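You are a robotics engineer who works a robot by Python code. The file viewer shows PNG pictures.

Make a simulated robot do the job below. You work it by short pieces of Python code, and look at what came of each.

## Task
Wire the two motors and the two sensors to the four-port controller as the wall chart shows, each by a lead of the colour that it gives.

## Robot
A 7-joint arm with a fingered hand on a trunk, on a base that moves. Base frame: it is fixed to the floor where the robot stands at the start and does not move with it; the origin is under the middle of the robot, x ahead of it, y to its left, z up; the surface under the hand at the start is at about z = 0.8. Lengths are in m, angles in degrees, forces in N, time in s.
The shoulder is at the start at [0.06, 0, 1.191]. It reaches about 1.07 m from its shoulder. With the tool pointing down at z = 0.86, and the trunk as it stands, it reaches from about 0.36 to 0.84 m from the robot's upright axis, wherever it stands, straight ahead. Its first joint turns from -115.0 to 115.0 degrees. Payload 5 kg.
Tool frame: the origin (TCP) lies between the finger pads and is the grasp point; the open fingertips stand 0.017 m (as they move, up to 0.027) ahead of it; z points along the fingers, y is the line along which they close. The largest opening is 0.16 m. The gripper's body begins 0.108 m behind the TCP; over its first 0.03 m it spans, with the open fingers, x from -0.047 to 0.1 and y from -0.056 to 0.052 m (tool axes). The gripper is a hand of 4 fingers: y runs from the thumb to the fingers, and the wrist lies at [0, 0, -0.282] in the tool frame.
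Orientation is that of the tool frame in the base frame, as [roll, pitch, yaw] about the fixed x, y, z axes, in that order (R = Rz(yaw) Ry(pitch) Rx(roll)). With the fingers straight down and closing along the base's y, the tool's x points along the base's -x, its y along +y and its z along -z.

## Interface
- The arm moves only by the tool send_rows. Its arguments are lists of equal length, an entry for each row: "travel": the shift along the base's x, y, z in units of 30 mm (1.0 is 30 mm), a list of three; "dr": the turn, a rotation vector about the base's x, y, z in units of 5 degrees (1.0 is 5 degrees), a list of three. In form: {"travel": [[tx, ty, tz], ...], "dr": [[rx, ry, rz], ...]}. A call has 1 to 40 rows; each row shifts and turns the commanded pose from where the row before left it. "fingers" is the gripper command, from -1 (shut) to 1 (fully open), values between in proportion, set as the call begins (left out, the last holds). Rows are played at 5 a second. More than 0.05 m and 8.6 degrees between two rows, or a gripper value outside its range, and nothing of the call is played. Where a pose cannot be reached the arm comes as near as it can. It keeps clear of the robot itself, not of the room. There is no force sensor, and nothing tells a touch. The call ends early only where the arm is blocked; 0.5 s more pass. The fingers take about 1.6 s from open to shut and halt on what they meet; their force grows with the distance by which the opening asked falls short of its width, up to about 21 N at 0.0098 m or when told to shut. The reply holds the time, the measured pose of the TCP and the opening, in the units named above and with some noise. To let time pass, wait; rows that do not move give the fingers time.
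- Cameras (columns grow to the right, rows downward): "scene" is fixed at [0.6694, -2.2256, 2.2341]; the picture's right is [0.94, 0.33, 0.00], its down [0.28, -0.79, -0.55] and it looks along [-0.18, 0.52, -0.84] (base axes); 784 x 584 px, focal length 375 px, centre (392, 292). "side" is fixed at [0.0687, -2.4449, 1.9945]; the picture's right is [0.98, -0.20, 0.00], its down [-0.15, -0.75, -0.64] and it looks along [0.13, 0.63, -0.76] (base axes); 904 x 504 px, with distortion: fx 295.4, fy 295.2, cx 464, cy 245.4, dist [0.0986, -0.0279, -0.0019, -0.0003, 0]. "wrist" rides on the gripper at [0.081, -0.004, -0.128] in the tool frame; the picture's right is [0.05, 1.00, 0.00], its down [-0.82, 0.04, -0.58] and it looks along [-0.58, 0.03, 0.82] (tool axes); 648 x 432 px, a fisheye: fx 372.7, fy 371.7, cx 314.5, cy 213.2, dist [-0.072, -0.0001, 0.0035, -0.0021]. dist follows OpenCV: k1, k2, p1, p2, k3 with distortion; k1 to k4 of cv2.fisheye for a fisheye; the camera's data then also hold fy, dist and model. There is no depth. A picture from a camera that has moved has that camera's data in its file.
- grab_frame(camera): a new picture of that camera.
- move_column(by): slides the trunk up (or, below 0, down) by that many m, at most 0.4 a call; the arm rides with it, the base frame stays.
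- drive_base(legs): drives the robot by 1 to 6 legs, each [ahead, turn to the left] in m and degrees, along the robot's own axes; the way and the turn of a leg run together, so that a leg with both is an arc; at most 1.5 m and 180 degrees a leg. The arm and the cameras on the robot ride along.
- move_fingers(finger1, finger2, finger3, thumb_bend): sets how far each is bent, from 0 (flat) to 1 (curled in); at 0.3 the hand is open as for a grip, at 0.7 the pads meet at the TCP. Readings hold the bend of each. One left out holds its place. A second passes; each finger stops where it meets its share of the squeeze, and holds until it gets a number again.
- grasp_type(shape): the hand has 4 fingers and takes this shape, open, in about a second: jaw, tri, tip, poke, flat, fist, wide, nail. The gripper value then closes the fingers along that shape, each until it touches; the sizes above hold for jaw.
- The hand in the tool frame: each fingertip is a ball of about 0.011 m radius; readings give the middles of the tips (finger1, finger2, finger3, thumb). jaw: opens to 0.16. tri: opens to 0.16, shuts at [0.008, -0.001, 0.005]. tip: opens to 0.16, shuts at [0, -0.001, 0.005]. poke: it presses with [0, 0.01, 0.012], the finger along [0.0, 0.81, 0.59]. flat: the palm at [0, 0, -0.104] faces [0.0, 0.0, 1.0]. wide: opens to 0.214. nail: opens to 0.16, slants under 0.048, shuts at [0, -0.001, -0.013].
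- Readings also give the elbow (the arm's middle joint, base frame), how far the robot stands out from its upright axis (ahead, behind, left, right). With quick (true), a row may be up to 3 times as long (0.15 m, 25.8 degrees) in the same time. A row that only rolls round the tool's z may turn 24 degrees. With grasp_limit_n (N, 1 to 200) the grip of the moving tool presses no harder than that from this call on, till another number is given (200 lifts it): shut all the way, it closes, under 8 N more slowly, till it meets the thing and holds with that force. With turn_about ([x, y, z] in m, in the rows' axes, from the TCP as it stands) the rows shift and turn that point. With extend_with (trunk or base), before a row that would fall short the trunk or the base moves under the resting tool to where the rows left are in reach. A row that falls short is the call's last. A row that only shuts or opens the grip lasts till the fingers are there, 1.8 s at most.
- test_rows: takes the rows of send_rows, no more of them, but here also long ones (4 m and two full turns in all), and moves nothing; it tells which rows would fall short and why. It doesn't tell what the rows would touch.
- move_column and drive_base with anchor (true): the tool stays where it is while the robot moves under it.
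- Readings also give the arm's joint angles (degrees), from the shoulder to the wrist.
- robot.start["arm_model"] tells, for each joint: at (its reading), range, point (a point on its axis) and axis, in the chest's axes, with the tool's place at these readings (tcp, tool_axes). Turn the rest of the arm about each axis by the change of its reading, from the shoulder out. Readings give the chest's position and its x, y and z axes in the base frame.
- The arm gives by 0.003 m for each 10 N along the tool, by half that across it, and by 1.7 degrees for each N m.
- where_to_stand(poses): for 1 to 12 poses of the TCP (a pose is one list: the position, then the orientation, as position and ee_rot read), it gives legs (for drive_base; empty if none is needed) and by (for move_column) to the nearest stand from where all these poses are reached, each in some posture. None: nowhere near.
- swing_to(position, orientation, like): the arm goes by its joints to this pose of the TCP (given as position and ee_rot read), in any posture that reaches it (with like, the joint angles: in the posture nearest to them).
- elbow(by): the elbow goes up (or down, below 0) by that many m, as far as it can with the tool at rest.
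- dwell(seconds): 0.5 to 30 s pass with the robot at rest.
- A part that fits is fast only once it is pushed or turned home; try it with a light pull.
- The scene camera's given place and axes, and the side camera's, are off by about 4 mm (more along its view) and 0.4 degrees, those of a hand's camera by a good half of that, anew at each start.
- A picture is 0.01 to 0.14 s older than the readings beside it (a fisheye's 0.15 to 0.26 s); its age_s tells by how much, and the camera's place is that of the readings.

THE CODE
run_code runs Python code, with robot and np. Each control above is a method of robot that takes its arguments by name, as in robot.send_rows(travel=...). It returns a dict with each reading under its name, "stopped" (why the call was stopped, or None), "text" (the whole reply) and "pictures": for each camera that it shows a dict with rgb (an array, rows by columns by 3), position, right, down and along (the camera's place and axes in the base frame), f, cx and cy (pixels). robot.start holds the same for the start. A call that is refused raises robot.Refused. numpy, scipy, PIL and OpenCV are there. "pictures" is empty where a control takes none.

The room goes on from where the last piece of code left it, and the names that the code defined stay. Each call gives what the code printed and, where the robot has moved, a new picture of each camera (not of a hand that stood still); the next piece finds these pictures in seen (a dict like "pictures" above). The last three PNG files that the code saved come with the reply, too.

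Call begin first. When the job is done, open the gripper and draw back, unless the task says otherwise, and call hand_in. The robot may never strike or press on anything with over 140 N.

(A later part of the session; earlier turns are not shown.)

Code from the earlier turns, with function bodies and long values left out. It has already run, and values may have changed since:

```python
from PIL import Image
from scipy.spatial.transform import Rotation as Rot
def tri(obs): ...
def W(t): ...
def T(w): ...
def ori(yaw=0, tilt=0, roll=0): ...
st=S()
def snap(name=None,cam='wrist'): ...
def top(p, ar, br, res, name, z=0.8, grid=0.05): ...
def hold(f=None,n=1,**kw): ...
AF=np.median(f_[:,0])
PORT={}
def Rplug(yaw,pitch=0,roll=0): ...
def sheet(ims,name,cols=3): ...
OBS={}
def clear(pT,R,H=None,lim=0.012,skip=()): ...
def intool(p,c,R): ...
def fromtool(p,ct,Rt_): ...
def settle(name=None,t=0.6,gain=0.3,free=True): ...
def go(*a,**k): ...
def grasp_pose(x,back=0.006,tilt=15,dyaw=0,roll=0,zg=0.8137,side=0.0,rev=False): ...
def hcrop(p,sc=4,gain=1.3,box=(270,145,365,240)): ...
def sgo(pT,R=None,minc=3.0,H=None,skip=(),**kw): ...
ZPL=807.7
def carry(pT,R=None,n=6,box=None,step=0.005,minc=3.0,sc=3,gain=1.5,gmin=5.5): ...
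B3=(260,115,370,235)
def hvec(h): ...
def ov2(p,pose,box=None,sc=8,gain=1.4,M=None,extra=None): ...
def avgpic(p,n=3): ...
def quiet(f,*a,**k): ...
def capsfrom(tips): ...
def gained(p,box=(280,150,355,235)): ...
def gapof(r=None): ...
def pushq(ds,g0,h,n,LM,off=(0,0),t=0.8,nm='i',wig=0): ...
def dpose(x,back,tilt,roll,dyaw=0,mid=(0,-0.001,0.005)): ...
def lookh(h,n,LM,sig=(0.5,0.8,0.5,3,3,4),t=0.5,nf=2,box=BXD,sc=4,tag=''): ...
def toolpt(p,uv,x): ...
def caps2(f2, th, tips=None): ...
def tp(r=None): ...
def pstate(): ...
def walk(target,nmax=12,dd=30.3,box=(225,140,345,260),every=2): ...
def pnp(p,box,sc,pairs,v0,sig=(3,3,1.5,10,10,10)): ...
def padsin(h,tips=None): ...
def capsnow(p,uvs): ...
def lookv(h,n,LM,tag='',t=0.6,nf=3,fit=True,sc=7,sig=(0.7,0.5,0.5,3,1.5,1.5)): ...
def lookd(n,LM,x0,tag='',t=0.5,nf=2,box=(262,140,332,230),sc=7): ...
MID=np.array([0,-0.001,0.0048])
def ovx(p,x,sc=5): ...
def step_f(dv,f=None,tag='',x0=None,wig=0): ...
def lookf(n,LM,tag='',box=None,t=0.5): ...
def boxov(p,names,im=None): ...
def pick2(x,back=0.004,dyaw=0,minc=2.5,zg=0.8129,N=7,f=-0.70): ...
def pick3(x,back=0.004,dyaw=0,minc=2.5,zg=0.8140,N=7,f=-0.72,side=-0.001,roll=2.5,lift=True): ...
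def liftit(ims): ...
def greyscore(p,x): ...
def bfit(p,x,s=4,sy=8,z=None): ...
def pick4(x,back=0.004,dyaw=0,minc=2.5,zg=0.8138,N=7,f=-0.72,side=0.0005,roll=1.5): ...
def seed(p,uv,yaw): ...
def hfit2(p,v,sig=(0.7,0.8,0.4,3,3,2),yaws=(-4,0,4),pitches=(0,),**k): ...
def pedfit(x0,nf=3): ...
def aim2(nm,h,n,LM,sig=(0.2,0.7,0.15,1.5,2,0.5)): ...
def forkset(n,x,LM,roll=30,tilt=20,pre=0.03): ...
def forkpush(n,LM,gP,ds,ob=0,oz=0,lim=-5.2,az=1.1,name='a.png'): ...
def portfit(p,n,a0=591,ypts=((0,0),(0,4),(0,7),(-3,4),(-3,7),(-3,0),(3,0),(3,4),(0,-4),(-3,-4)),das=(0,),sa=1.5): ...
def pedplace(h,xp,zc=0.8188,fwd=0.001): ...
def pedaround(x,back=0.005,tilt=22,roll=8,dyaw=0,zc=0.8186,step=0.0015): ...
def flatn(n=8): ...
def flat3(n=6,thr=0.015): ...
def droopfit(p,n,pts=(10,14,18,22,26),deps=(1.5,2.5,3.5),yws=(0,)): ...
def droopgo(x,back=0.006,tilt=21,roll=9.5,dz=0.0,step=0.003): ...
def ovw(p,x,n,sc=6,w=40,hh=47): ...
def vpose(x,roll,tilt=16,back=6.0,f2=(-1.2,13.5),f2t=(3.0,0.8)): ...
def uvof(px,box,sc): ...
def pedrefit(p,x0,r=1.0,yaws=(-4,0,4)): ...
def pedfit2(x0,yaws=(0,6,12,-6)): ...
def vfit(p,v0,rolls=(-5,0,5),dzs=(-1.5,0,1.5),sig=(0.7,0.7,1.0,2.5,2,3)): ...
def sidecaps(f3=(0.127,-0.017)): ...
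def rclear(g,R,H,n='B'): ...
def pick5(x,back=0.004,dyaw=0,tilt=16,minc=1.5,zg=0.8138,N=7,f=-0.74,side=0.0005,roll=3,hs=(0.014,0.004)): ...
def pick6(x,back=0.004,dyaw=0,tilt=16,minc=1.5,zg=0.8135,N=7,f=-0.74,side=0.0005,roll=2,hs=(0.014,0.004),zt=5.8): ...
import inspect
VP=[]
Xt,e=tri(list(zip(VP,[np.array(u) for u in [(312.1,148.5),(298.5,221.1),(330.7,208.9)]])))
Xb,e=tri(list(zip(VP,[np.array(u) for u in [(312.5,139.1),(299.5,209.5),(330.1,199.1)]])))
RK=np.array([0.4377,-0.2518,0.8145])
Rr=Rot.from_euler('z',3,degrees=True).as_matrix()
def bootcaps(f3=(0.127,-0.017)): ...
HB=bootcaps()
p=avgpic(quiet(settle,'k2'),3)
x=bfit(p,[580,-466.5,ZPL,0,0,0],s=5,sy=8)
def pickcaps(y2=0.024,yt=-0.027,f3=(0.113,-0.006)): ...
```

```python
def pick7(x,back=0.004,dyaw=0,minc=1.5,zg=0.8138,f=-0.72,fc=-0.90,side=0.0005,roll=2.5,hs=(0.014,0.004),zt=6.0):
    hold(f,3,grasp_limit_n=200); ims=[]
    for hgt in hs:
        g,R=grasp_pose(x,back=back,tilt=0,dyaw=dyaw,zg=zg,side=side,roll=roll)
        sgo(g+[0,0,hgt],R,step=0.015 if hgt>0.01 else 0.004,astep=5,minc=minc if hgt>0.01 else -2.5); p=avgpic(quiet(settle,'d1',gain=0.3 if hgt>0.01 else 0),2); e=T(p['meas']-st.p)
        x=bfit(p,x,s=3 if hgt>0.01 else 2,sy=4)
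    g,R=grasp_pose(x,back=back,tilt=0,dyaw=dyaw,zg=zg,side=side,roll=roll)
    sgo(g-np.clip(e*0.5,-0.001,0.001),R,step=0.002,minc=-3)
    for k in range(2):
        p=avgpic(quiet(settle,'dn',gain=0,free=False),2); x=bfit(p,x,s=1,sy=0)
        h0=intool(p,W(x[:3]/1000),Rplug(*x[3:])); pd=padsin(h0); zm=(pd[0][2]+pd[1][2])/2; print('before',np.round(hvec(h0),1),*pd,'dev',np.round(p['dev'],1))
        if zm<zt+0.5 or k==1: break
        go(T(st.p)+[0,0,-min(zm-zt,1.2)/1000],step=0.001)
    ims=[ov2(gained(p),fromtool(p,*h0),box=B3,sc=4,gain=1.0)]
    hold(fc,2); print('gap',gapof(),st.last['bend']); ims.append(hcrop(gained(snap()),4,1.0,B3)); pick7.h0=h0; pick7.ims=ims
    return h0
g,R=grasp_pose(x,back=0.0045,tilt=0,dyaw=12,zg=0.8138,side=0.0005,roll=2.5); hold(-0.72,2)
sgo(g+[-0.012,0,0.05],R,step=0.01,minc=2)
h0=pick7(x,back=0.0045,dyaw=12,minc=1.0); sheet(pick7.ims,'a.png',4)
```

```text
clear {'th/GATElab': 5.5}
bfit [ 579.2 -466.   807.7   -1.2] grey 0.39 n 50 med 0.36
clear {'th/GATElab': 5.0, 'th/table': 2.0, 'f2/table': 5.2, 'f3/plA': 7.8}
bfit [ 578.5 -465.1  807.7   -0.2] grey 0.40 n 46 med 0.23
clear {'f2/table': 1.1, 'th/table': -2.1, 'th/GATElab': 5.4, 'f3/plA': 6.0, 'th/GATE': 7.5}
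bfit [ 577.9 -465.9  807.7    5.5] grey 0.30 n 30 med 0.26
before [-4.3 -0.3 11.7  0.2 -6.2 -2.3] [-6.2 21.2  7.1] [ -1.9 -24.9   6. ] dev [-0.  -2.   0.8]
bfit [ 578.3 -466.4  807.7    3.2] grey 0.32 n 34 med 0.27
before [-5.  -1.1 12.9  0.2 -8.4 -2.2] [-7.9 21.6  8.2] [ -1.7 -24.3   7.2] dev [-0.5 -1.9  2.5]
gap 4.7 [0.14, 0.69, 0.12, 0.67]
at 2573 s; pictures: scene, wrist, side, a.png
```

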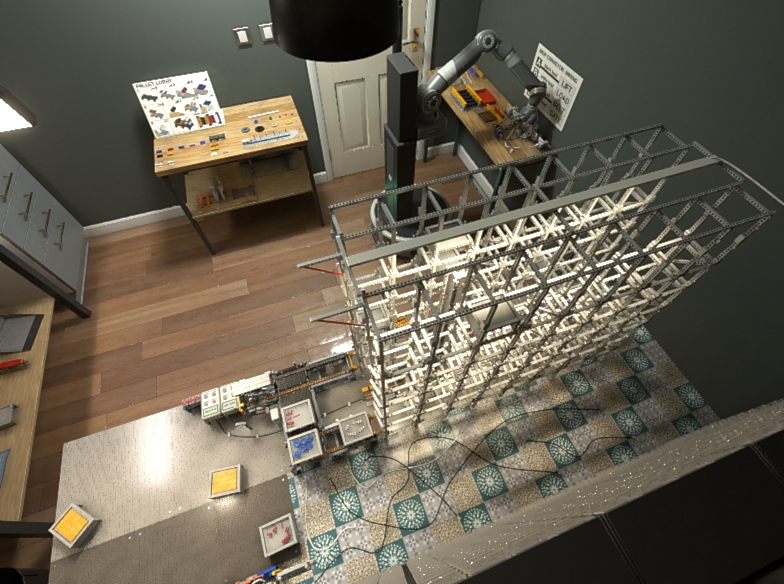

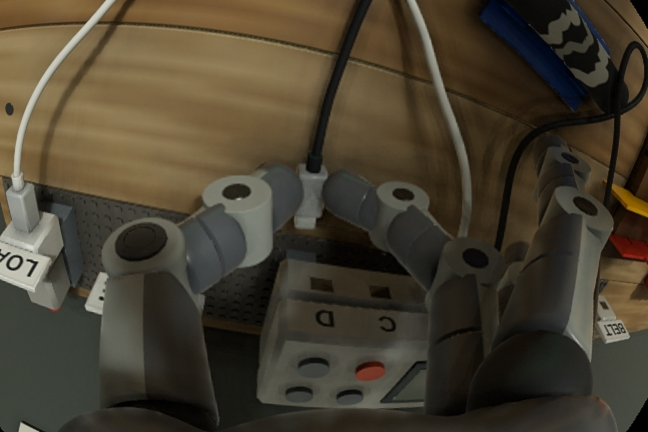

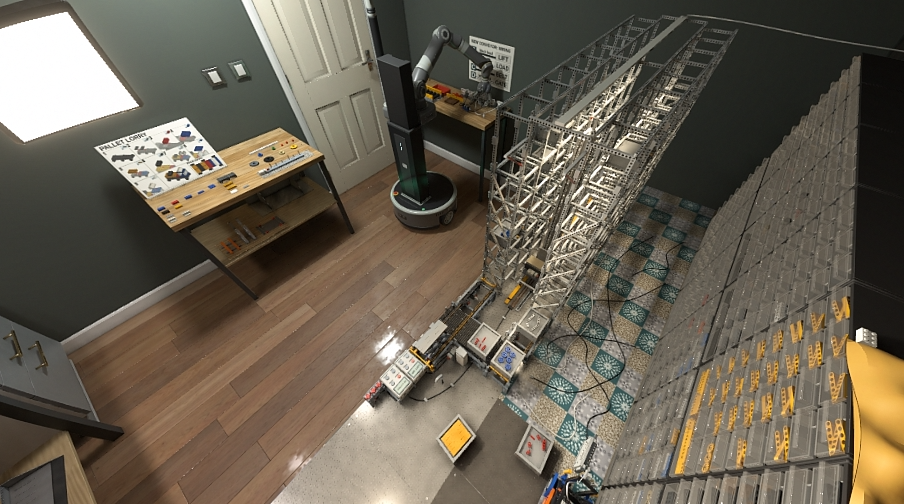

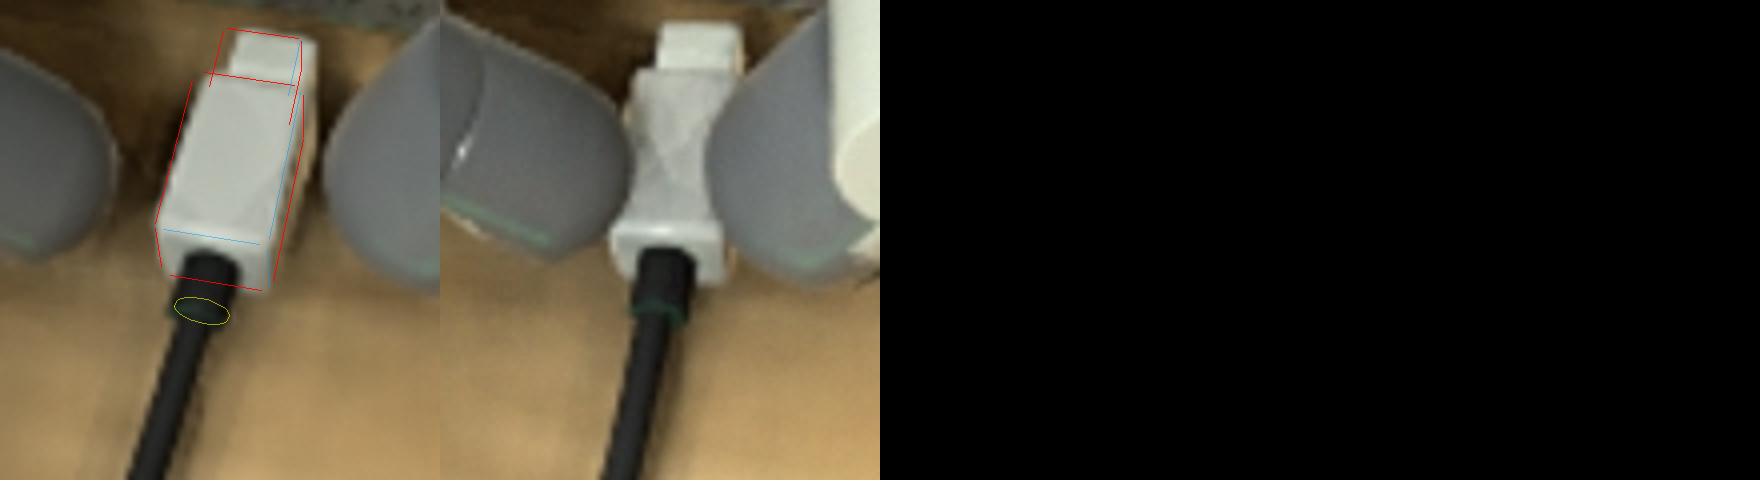

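```python
print(st.last['fingertips'],np.round(T(np.array(st.last['position'])-st.p)*1000,1))
hold(-0.72,2); print(gapof(),st.last['bend'],st.last['fingertips'])
p=avgpic(settle('dn',gain=0,free=False),2); print(np.round(T(st.p),4),clear(T(p['tcp']),p['Rt'],capsfrom(st.last['fingertips']),lim=0.006))
Image.fromarray(gained(p)['rgb'].astype(np.uint8)).rotate(180).resize((1296,864)).save('b.png')
```

```text
[[0.0299, 0.1111, -0.0043], [-0.0002, 0.0121, 0.0055], [-0.0298, 0.1131, -0.005], [0.0003, -0.0166, 0.0033]] [ 0.  -0.1  0.7]
21.3 [0.05, 0.64, 0.04, 0.64] [[0.0304, 0.1191, -0.0101], [0.0, 0.0217, 0.0062], [-0.0298, 0.12, -0.0108], [0.0005, -0.0236, 0.0036]]
dn T [ 0.5729 -0.4643  0.8198] dev [-0.8  0.6  1.7] rot [-0.  -0.1 -0.1] f2 [0.0, 0.0217, 0.0062] th [0.0005, -0.0236, 0.0036] J [-8, 51, -36, 87, -126, -65, 57]
[ 0.5737 -0.4649  0.8181] {'f2/table': 1.5, 'th/table': 0.2, 'f3/plA': 0.5, 'f3/btA': 4.2}
at 2575 s; pictures: scene, wrist, side, b.png
```

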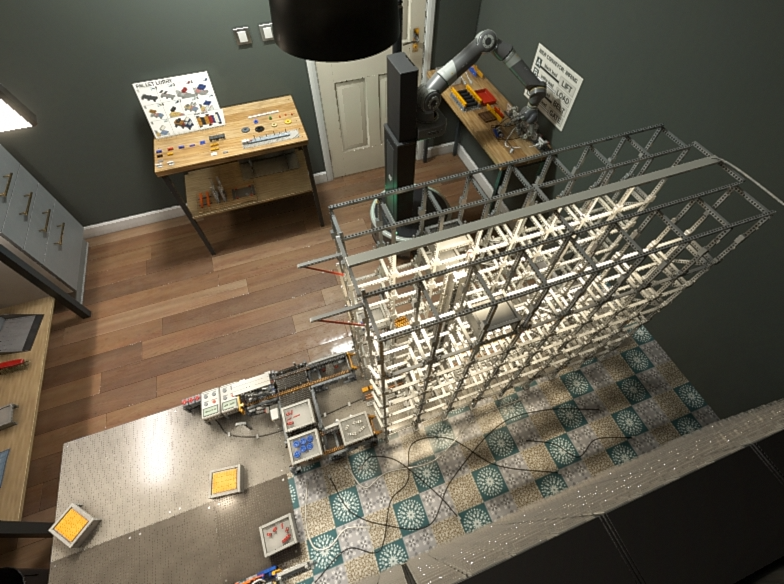

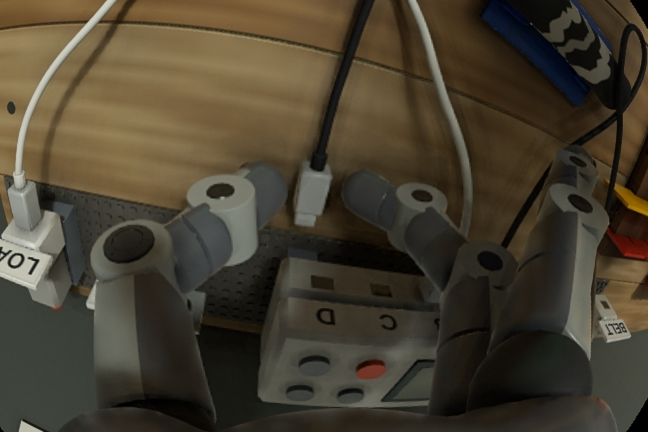

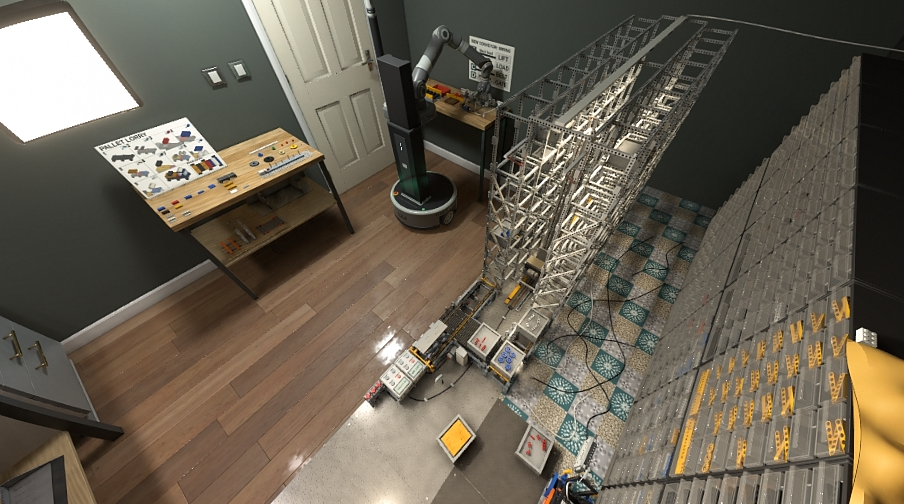

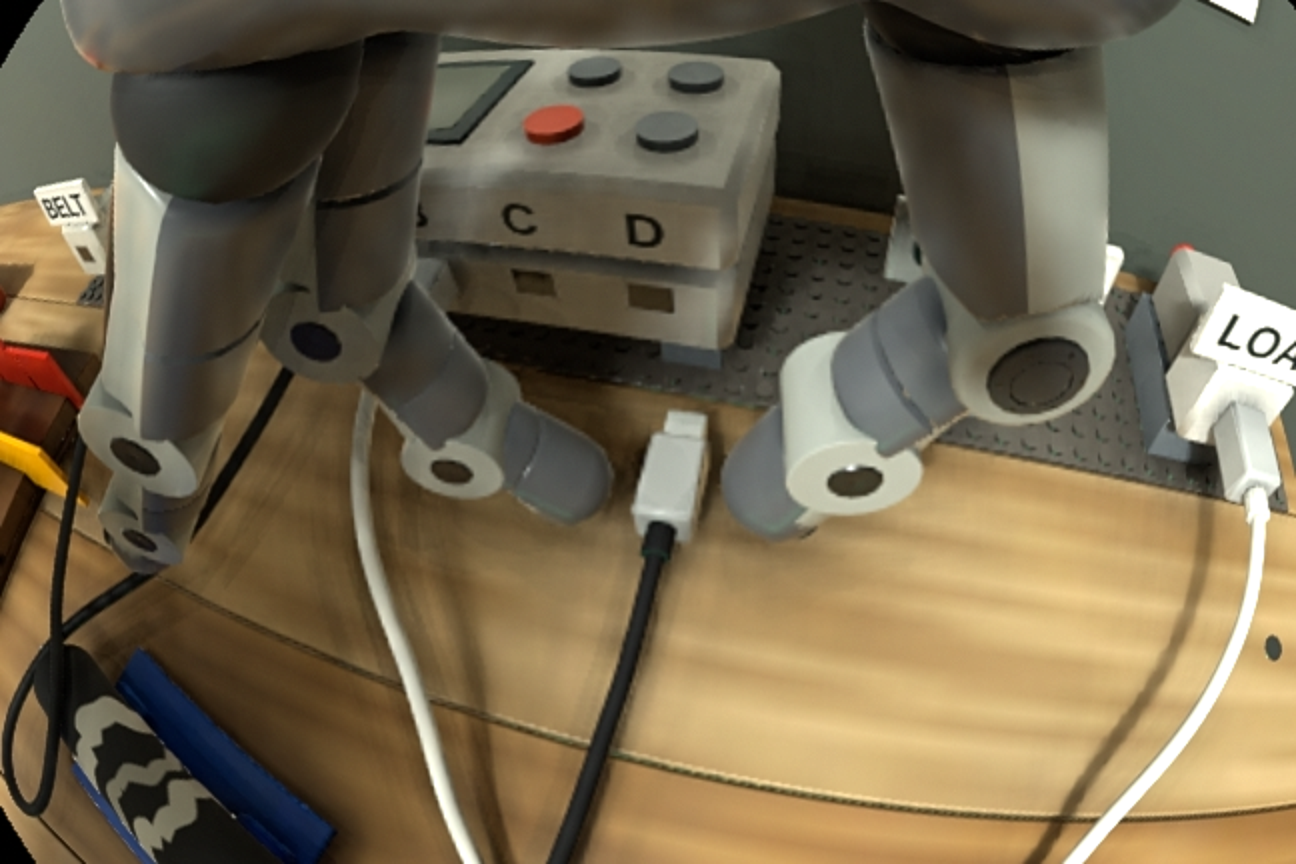

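```python
st.last=robot.move_fingers(finger1=0,finger3=0); quiet(flat3,3); print(st.last['bend'])
go(T(st.p)+[0,0,0.0008],step=0.001)
st.last=robot.move_fingers(finger2=0.68,thumb_bend=0.668); print(gapof(),st.last['bend'])
ims=[hcrop(gained(snap()),4,1.0,B3)]
ims+=carry(T(st.p)+[-0.012,0,0.0015],n=1,box=B3,sc=4,gain=1.5,minc=-3.5,step=0.003)
ims+=carry(T(st.p)+[-0.025,-0.005,0.0],n=1,box=B3,sc=4,gain=1.5,minc=-3.5,step=0.004)
sheet(ims,'a.png',4); print(st.last['bend'])
```

```text
[0.04, 0.64, 0.01, 0.64]
10.2 [0.04, 0.71, 0.0, 0.62]
clear {'f2/table': -0.0, 'th/table': 1.3, 'th/GATE': 7.7, 'th/GATElab': 5.4}
gaps [np.float64(12.7)] [0.0001 0.0155 0.0063] [ 0.0007 -0.0212  0.005 ]
clear {'f2/table': 1.8, 'th/table': -0.5, 'f1/roller': -5.9, 'f1/cradle': 6.3, 'f1/axle': 5.8}
Traceback (most recent call last):
  File "code417", line 6, in <module>
    ims+=carry(T(st.p)+[-0.025,-0.005,0.0],n=1,box=B3,sc=4,gain=1.5,minc=-3.5,step=0.004)
         ~~~~~^^^^^^^^^^^^^^^^^^^^^^^^^^^^^^^^^^^^^^^^^^^^^^^^^^^^^^^^^^^^^^^^^^^^^^^^^^^
  File "code64", line 5, in carry
    if c and min(c.values())<minc: raise RuntimeError('too close')
                                   ^^^^^^^^^^^^^^^^^^^^^^^^^^^^^^^
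RuntimeError: too close
at 2584 s; pictures: scene, wrist, side
```

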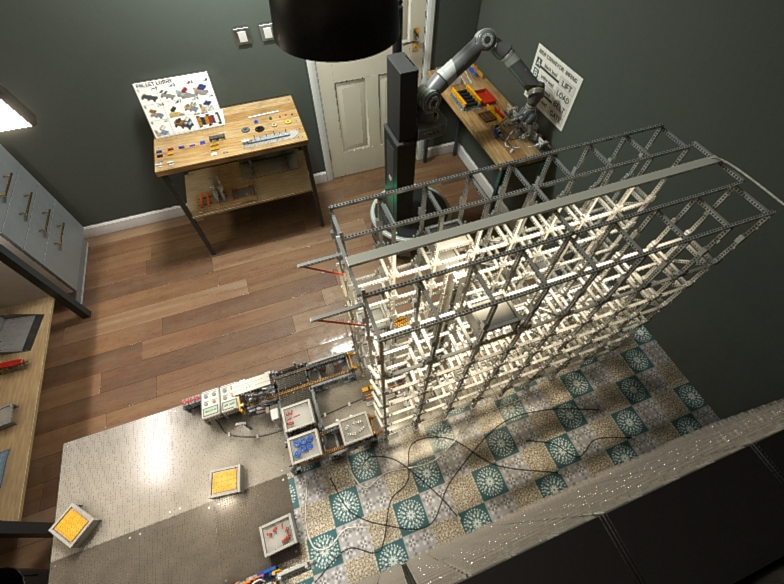

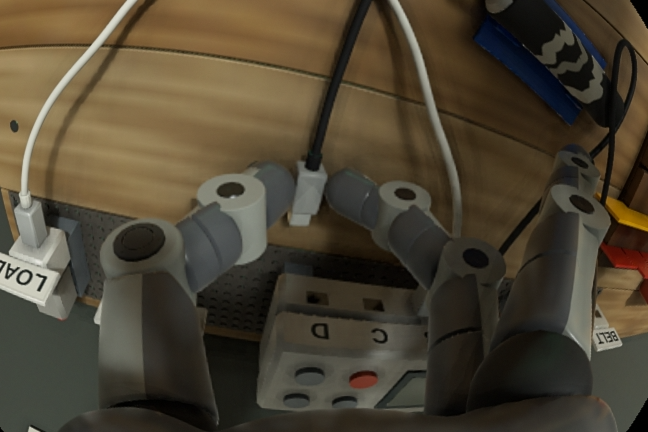

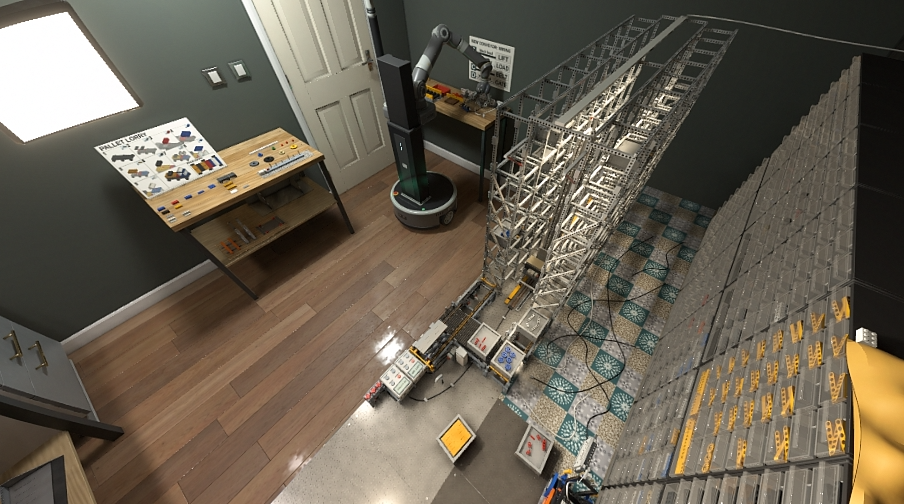

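```python
ims=carry(T(st.p)+[-0.006,-0.012,0.0],ori(6,0,2.5),n=1,box=B3,sc=4,gain=1.5,minc=-3.5,step=0.003)
hold(-0.72,2); go(T(st.p)+[0,0,0.012],step=0.004)
p=avgpic(quiet(settle,'d0'),3); x=bfit(p,[560,-478,ZPL,0,0,0],s=7,sy=12); ims.append(ovw(p,x,'D',sc=5)); sheet(ims,'a.png',2)
for dy in (-4,0,4,8):
    g,R=grasp_pose(x,back=0.003,tilt=0,dyaw=dy,zg=0.8138,side=0.0005,roll=2.5)
    print(dy,{k:v for k,v in clear(g,R,pickcaps(),lim=0.008).items() if 'table' not in k})
```

```text
clear {'f2/table': 1.8, 'th/table': -0.5, 'f3/plA': 5.0, 'f3/btA': 5.5}
gaps [np.float64(11.9)] [0.0001 0.0155 0.0063] [ 0.0001 -0.0204  0.0052]
bfit [ 561.6 -478.2  807.7   -3.4] grey 0.36 n 50 med 0.26
-4 {'f3/ctrl': -8.2, 'f3/plA': -14.5, 'f3/btA': 6.1, 'f3/plB': -2.0}
0 {'f3/ctrl': -0.5, 'f3/plA': -15.7, 'f3/btA': -1.4, 'f3/plB': 0.2, 'f3/btB': 7.2}
4 {'f3/ctrl': 5.9, 'f3/plA': -14.7, 'f3/btA': -8.7, 'f3/plB': 2.0, 'f3/btB': 6.5}
8 {'f3/plA': -7.5, 'f3/btA': -13.1, 'f3/plB': 3.8, 'f3/btB': 7.7}
at 2588 s; pictures: scene, wrist, side, a.png
```

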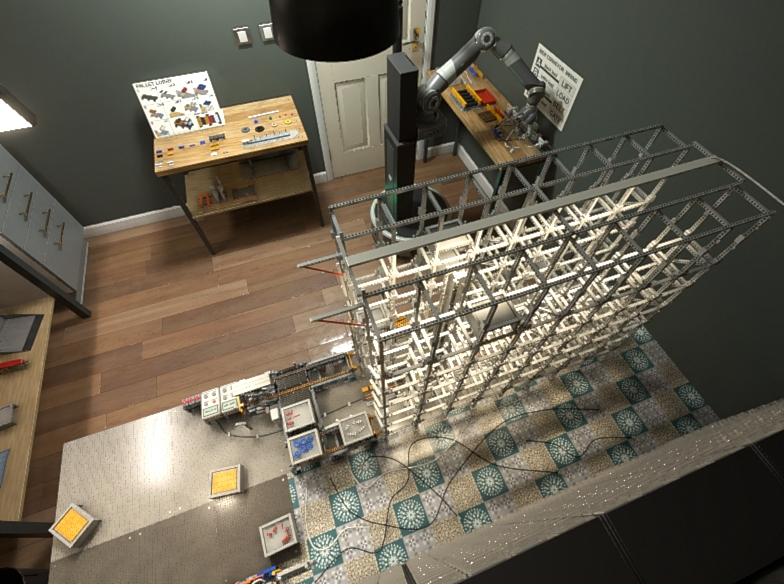

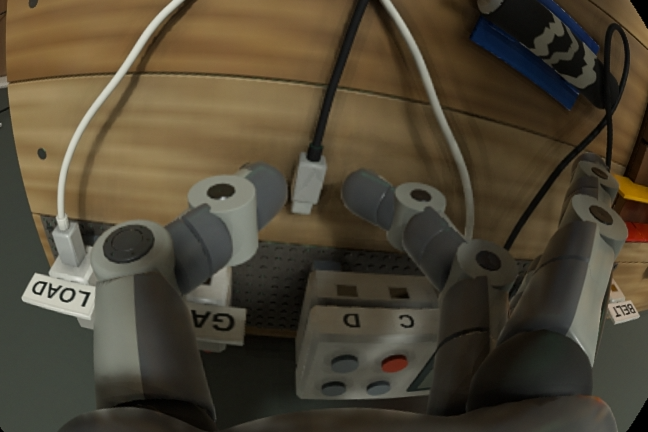

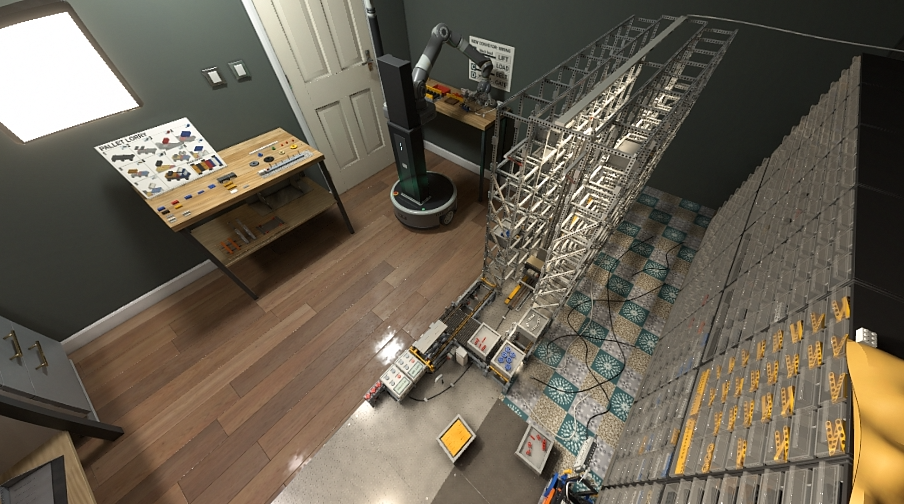

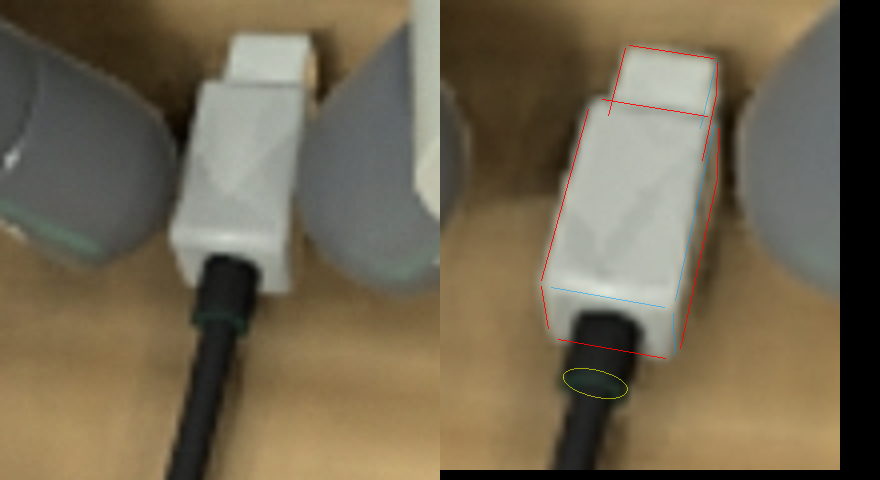

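```python
def pick8(x,back=0.003,dyaw=0,minc=1.5,zg=0.8142,f=-0.72,side=0.0005,roll=2.5,hs=(0.012,0.004),cl=(0.695,0.68),N=13):
    hold(f,2,grasp_limit_n=200); ims=[]
    for hgt in hs:
        g,R=grasp_pose(x,back=back,tilt=0,dyaw=dyaw,zg=zg,side=side,roll=roll)
        sgo(g+[0,0,hgt],R,step=0.015 if hgt>0.01 else 0.004,astep=5,minc=minc if hgt>0.01 else -2.5); p=avgpic(quiet(settle,'d1',gain=0.3 if hgt>0.01 else 0),2); e=T(p['meas']-st.p)
        x=bfit(p,x,s=3 if hgt>0.01 else 1,sy=4)
    g,R=grasp_pose(x,back=back,tilt=0,dyaw=dyaw,zg=zg,side=side,roll=roll)
    # close most of the way while still off the bench
    hold(-0.79,2,grasp_limit_n=N)
    sgo(g-np.clip(e*0.5,-0.001,0.001),R,step=0.002,minc=-3)
    p=avgpic(quiet(settle,'dn',gain=0,free=False),2); x=bfit(p,x,s=1,sy=0)
    h0=intool(p,W(x[:3]/1000),Rplug(*x[3:])); print('before',np.round(hvec(h0),1),*padsin(h0),'dev',np.round(p['dev'],1),st.last['bend'])
    ims=[ov2(gained(p),fromtool(p,*h0),box=B3,sc=4,gain=1.0)]
    st.last=robot.move_fingers(finger1=0,finger3=0,finger2=cl[0],thumb_bend=cl[1]); print('gap',gapof(),st.last['bend'],tp()); ims.append(hcrop(gained(snap()),4,1.0,B3)); pick8.ims=ims
    return h0
h0=pick8(x,dyaw=9); sheet(pick8.ims,'a.png',4)
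```

```text
clear {'f3/plA': 5.5, 'f3/btA': 7.8}
bfit [ 561.6 -477.7  807.7   -3.4] grey 0.37 n 49 med 0.26
clear {'f3/plA': 1.0, 'f3/btA': 2.7, 'th/table': 2.8, 'f2/table': 5.5}
bfit [ 561.6 -478.3  807.7   -3.3] grey 0.37 n 48 med 0.25
clear {'f2/table': 0.4, 'th/table': -0.8, 'f3/plA': -3.2, 'f3/btA': -3.4}
Traceback (most recent call last):
  File "code419", line 16, in <module>
    h0=pick8(x,dyaw=9); sheet(pick8.ims,'a.png',4)
  File "code419", line 10, in pick8
    sgo(g-np.clip(e*0.5,-0.001,0.001),R,step=0.002,minc=-3)
    ~~~^^^^^^^^^^^^^^^^^^^^^^^^^^^^^^^^^^^^^^^^^^^^^^^^^^^^
  File "code45", line 18, in sgo
    if c and min(c.values())<minc: raise RuntimeError('too close')
                                   ^^^^^^^^^^^^^^^^^^^^^^^^^^^^^^^
RuntimeError: too close
at 2593 s; pictures: scene, wrist, side
```

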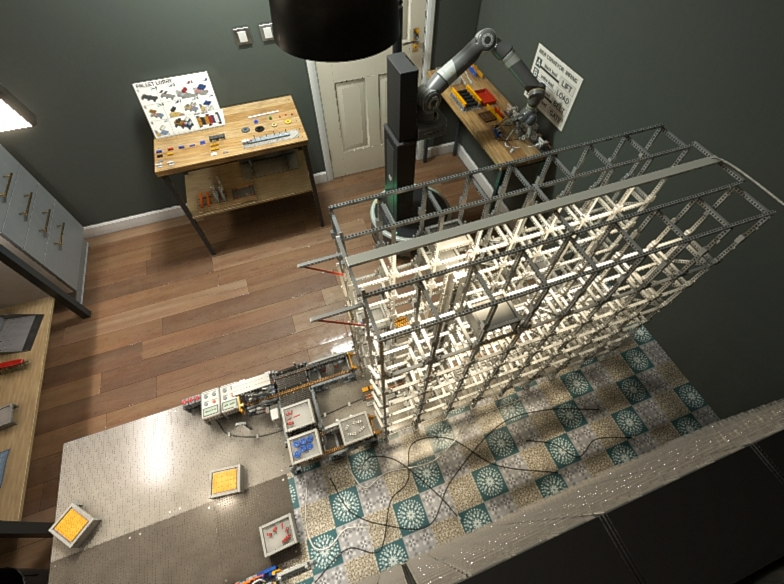

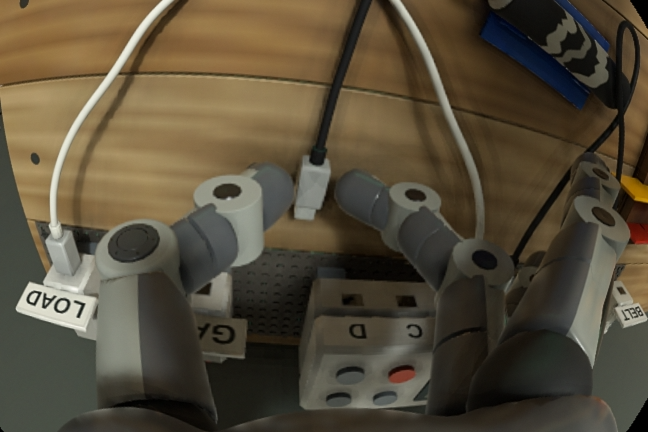

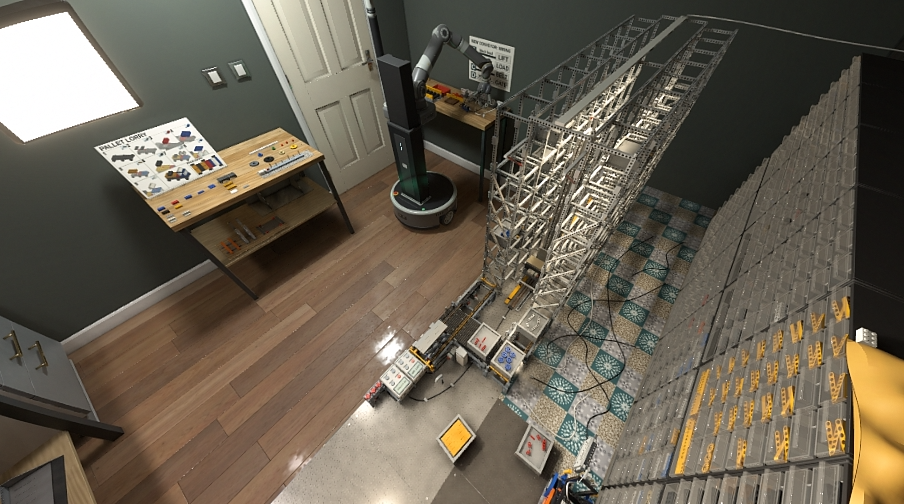

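```python
print(st.last['bend'],st.last['fingertips']); st.last=robot.move_fingers(finger1=0,finger3=0); quiet(flat3,2); print(st.last['bend'])
x=np.array([561.6,-478.1,ZPL,-3.3,0,0]); Hn=capsfrom(st.last['fingertips'])
for bk in (0.003,0.005):
  for dy in (9,12,15,18):
    g,R=grasp_pose(x,back=bk,tilt=0,dyaw=dy,zg=0.8142,side=0.0005,roll=2.5)
    print(bk,dy,{k:v for k,v in clear(g,R,Hn,lim=0.008).items() if 'table' not in k})
```

```text
[0.02, 0.66, 0.03, 0.65] [[0.0292, 0.1256, -0.0151], [0.0002, 0.0188, 0.0065], [-0.031, 0.1217, -0.0124], [-0.0001, -0.021, 0.0039]]
[0.0, 0.66, 0.0, 0.65]
0.003 9 {'f3/plA': 0.1, 'f3/btA': 1.5}
0.003 12 {'f3/plA': 5.2, 'f3/btA': 4.1}
0.003 15 {}
0.003 18 {}
0.005 9 {'f3/plA': 1.5, 'f3/btA': 2.0}
0.005 12 {'f3/plA': 6.9, 'f3/btA': 5.2}
0.005 15 {}
0.005 18 {'f1/roller': 7.8}
at 2599 s; pictures: scene, wrist, side
```

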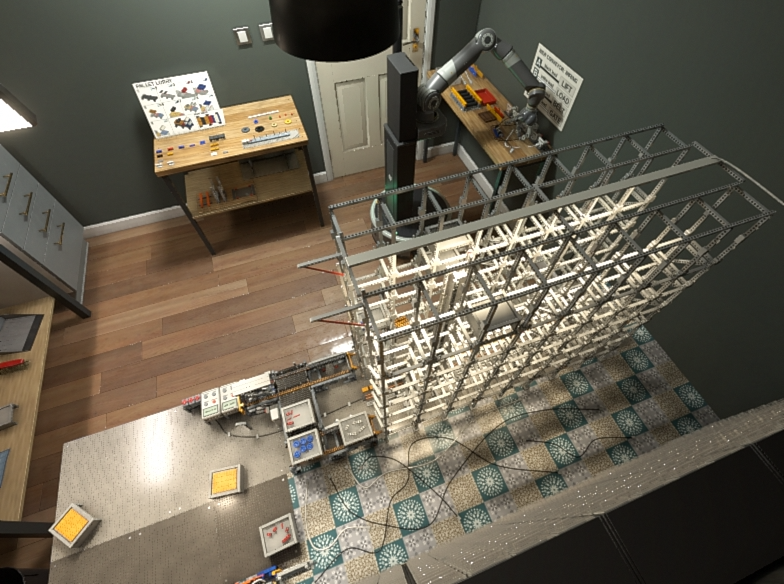

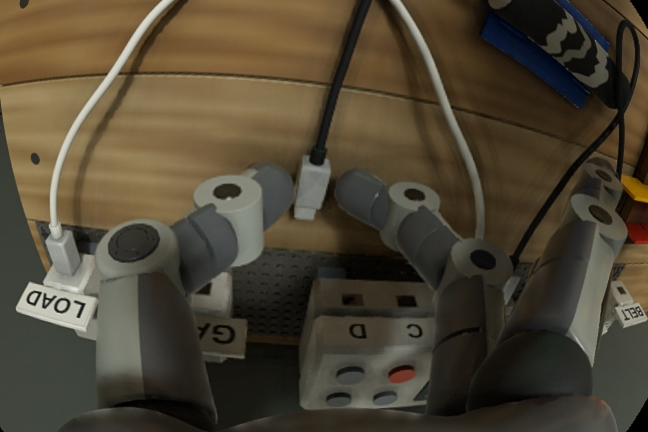

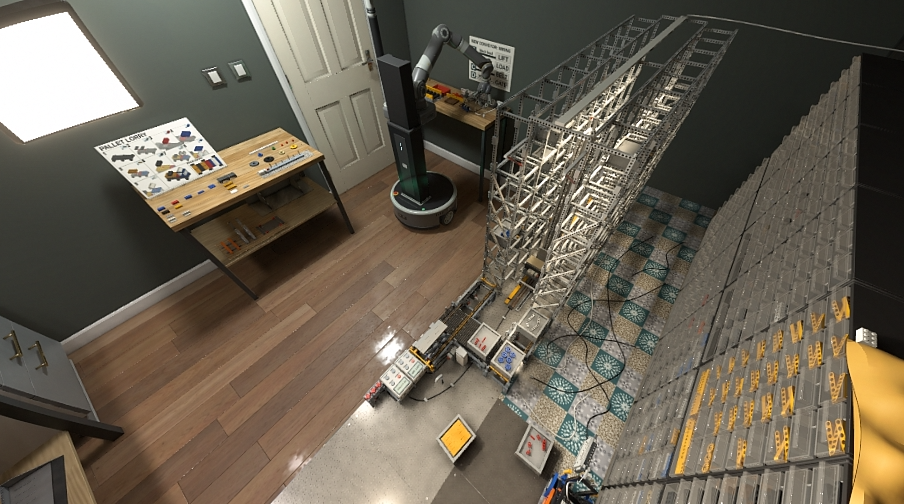

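```python
g,R=grasp_pose(x,back=0.004,tilt=0,dyaw=13,zg=0.8140,side=0.0,roll=2.5)
sgo(g+[0,0,0.004],R,step=0.003,astep=2,minc=1); p=avgpic(quiet(settle,'d1',gain=0),2); e=T(p['meas']-st.p); x=bfit(p,x,s=1,sy=0); print(np.round(e*1000,1))
g,R=grasp_pose(x,back=0.004,tilt=0,dyaw=13,zg=0.8140,side=0.0,roll=2.5)
sgo(g-np.clip(e*0.5,-0.001,0.001),R,step=0.002,minc=-3)
p=avgpic(quiet(settle,'dn',gain=0,free=False),2); x=bfit(p,x,s=1,sy=0)
h0=intool(p,W(x[:3]/1000),Rplug(*x[3:])); print('before',np.round(hvec(h0),1),*padsin(h0),'dev',np.round(p['dev'],1),st.last['bend'])
ims=[ov2(gained(p),fromtool(p,*h0),box=B3,sc=4,gain=1.0)]
st.last=robot.move_fingers(finger2=0.695,thumb_bend=0.68); print('gap',gapof(),st.last['bend'],tp()); ims.append(hcrop(gained(snap()),4,1.0,B3))
go(T(st.p)+[0,0,0.004],step=0.001); ims+=carry(T(st.p)+[0,0,0.012],n=1,box=B3,sc=4,gain=1.5,minc=-3.5); sheet(ims,'a.png',4)
```

```text
clear {'f2/table': 4.3, 'th/table': 3.2, 'f3/plA': 2.5, 'f3/btA': 4.5}
bfit [ 562.3 -478.3  807.7   -3.6] grey 0.32 n 46 med 0.21
[ 1.2 -0.4  0. ]
clear {'f2/table': 0.3, 'th/table': -0.8, 'f3/btA': 5.1, 'f3/plA': 6.9}
bfit [ 560.9 -478.1  807.7   -3.6] grey 0.30 n 50 med 0.30
before [ -4.   -1.   11.8   0.5 -12.8  -2.4] [-8.4 18.2  6.1] [  0.7 -20.6   7.1] dev [-0.9 -0.1  0.6] [0.0, 0.66, 0.0, 0.65]
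gap 7.3 [0.0, 0.68, 0.0, 0.67] f2 [13.4  7. ] th [-17.9   3. ] dist 31.6 ang 7.3 bend [0.0, 0.68, 0.0, 0.67]
clear {'f2/table': 3.5, 'th/table': 2.1, 'f3/btA': 7.5}
gaps [np.float64(8.3)] [0.0002 0.0151 0.0071] [ 0.0003 -0.0172  0.0051]
at 2605 s; pictures: scene, wrist, side, a.png
```

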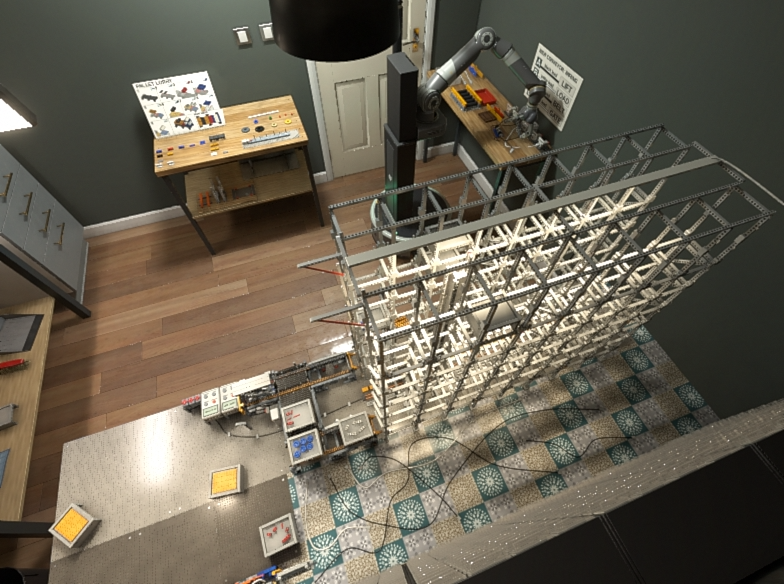

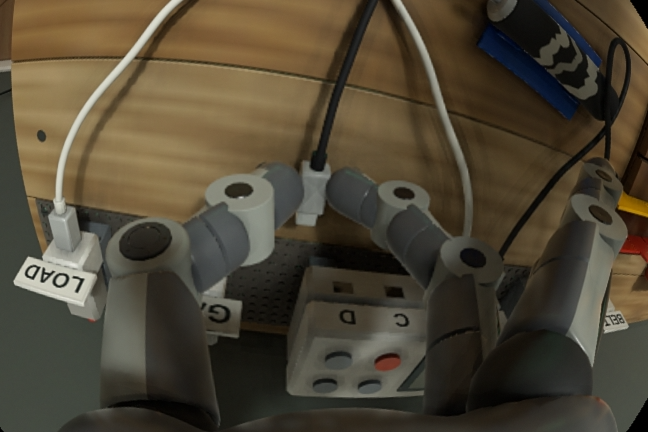

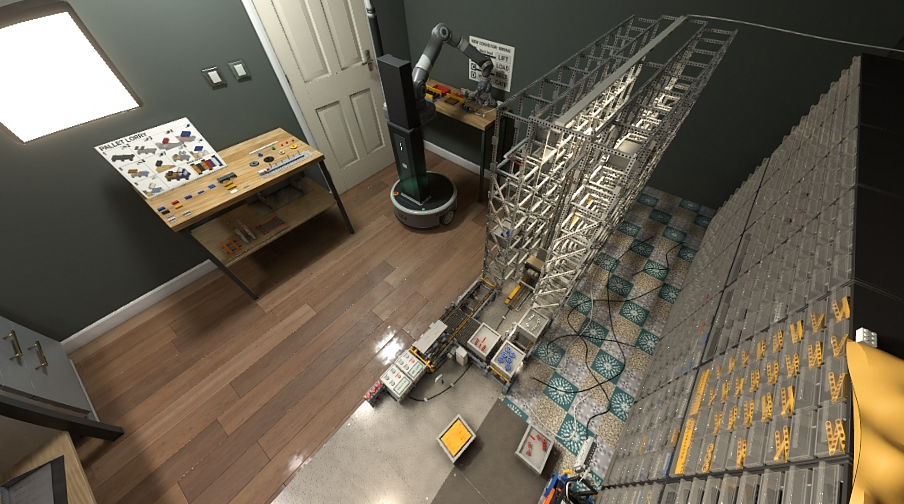

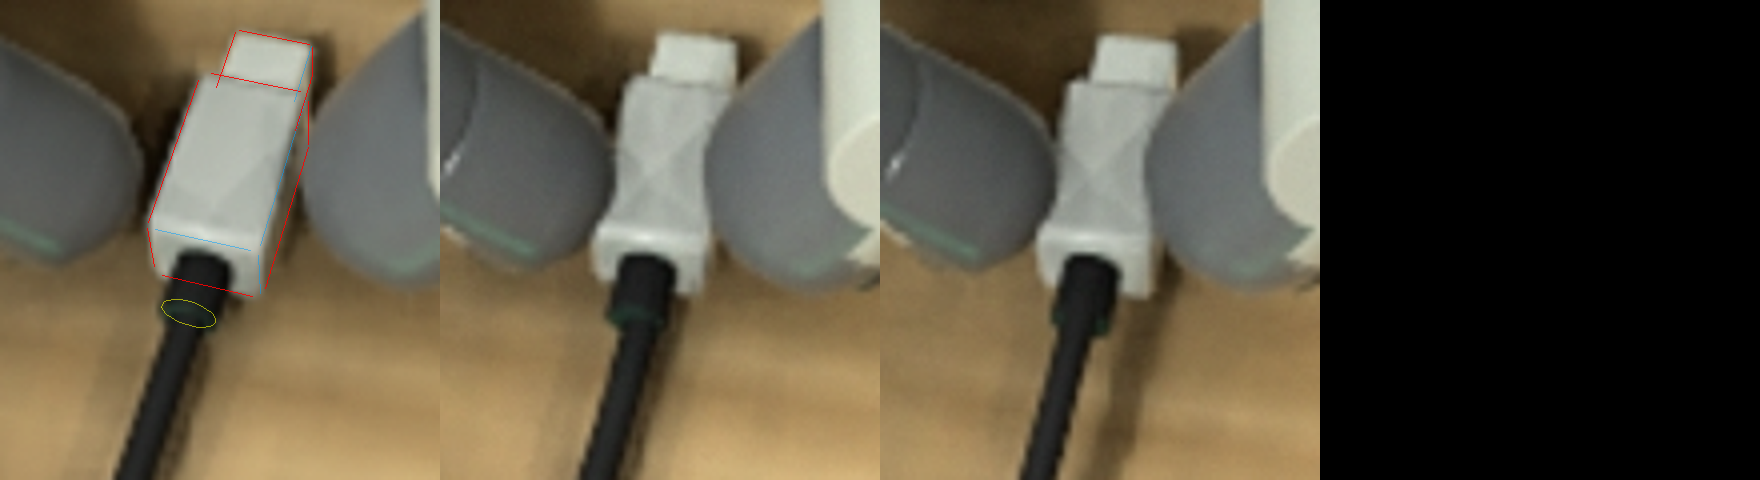

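```python
p=avgpic(quiet(settle,'g1'),3); v=hvec(h0); h=hfit2(p,[v[0],0,v[2],v[3],-6,v[5]],yaws=(-3,0,3),pitches=(0,))
ims=carry(T(st.p)+[-0.005,-0.005,0.018],n=1,box=B3,minc=-1)
ims+=carry([0.50,-0.53,0.853],ori(30,0,2.5),n=2,box=B3,minc=3,step=0.008)
if carry.ok: ims+=carry([0.455,-0.55,0.853],ori(48,0,2.5),n=2,box=B3,minc=3,step=0.008)
p=avgpic(quiet(settle,'g2'),2); sheet(ims,'a.png',5); top(gained(p),(0.33,0.60),(-0.68,-0.35),0.0004,'b.png',z=0.81,grid=0.05)
```

```text
h [-3.7 -1.  11.8 -1.2 -7.6 -1.9] n 37 med 0.13 pads [-6.1 15.2  5.2] [ -1.9 -16.8   6.1]
gaps [np.float64(8.3)] [0.0002 0.0151 0.0071] [ 0.0003 -0.0172  0.0051]
gaps [np.float64(8.3), np.float64(8.3)] [0.0002 0.0151 0.0071] [ 0.0003 -0.0172  0.0051]
gaps [np.float64(8.3), np.float64(8.3)] [0.0002 0.0151 0.0071] [ 0.0003 -0.0172  0.0051]
at 2613 s; pictures: scene, wrist, side, a.png, b.png
```

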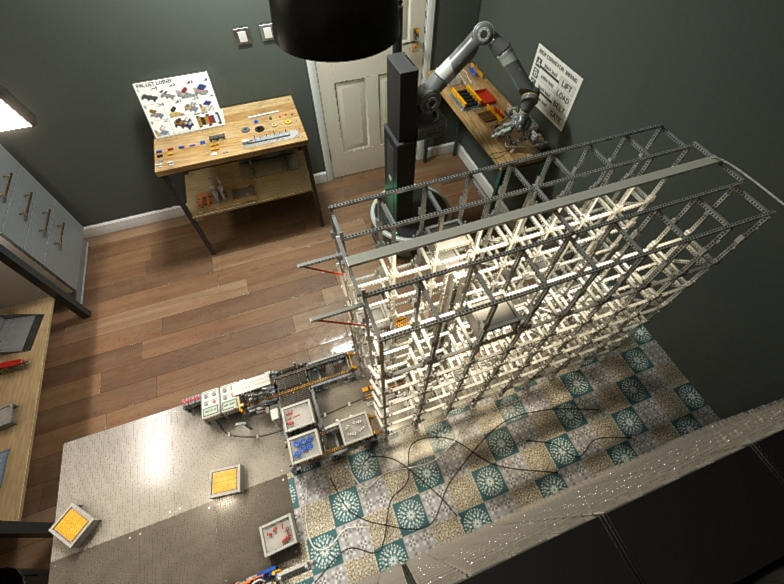

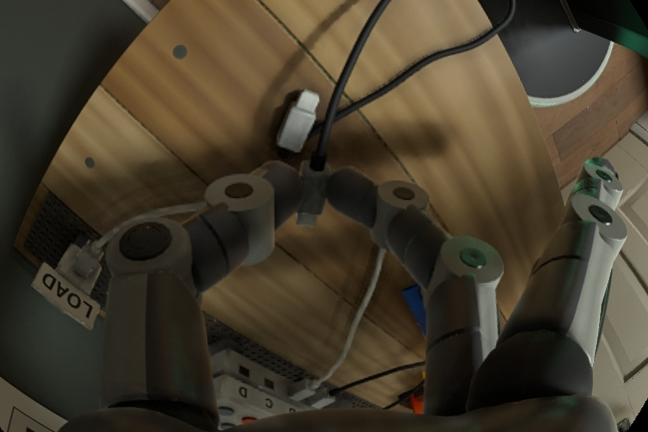

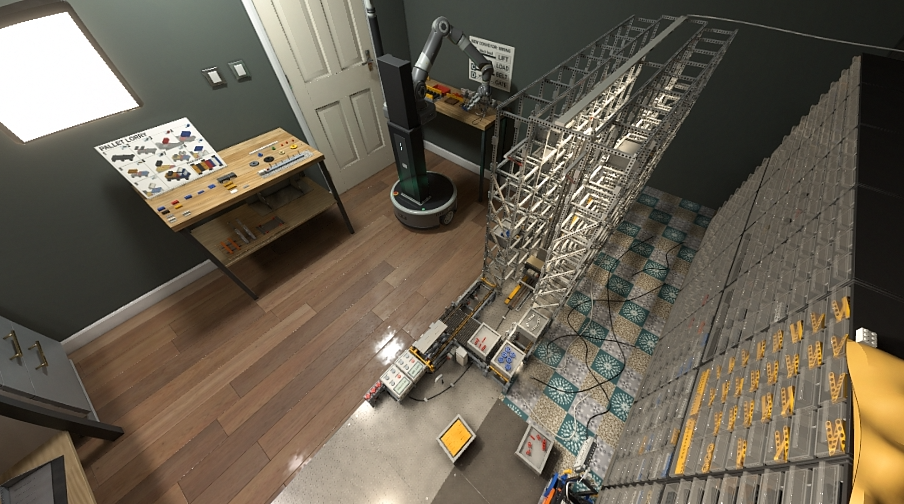

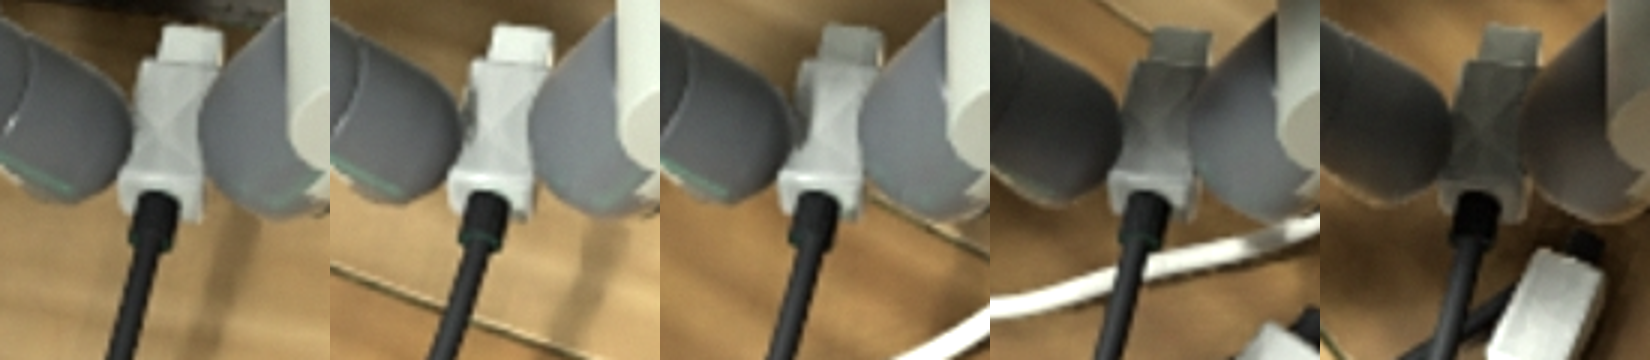

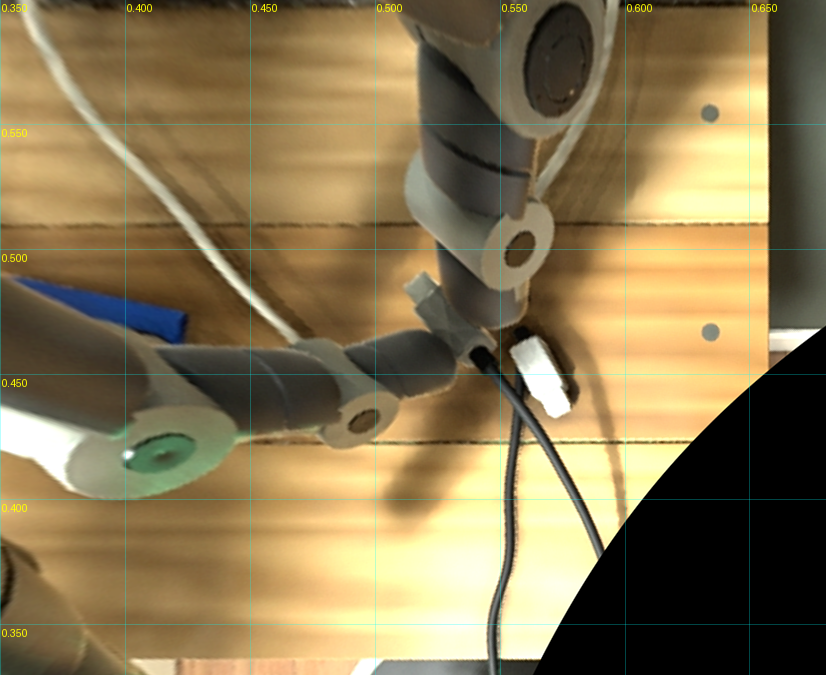

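```python
p=avgpic(quiet(settle,'g2',gain=0),3); hcrop(gained(p),8,1.0,(260,70,370,180)).save('a.png'); print(gapof())
x1=seed(p,(298,122),-150); print(np.round(x1,1))
sc=seen['scene']['rgb']; Image.fromarray(sc).crop((460,90,570,180)).resize((880,720),Image.BICUBIC).save('b.png')
```

```text
8.3
[ 449.2 -567.8  807.7 -150.     0.     0. ]
at 2614 s; pictures: scene, wrist, side, a.png, b.png
```

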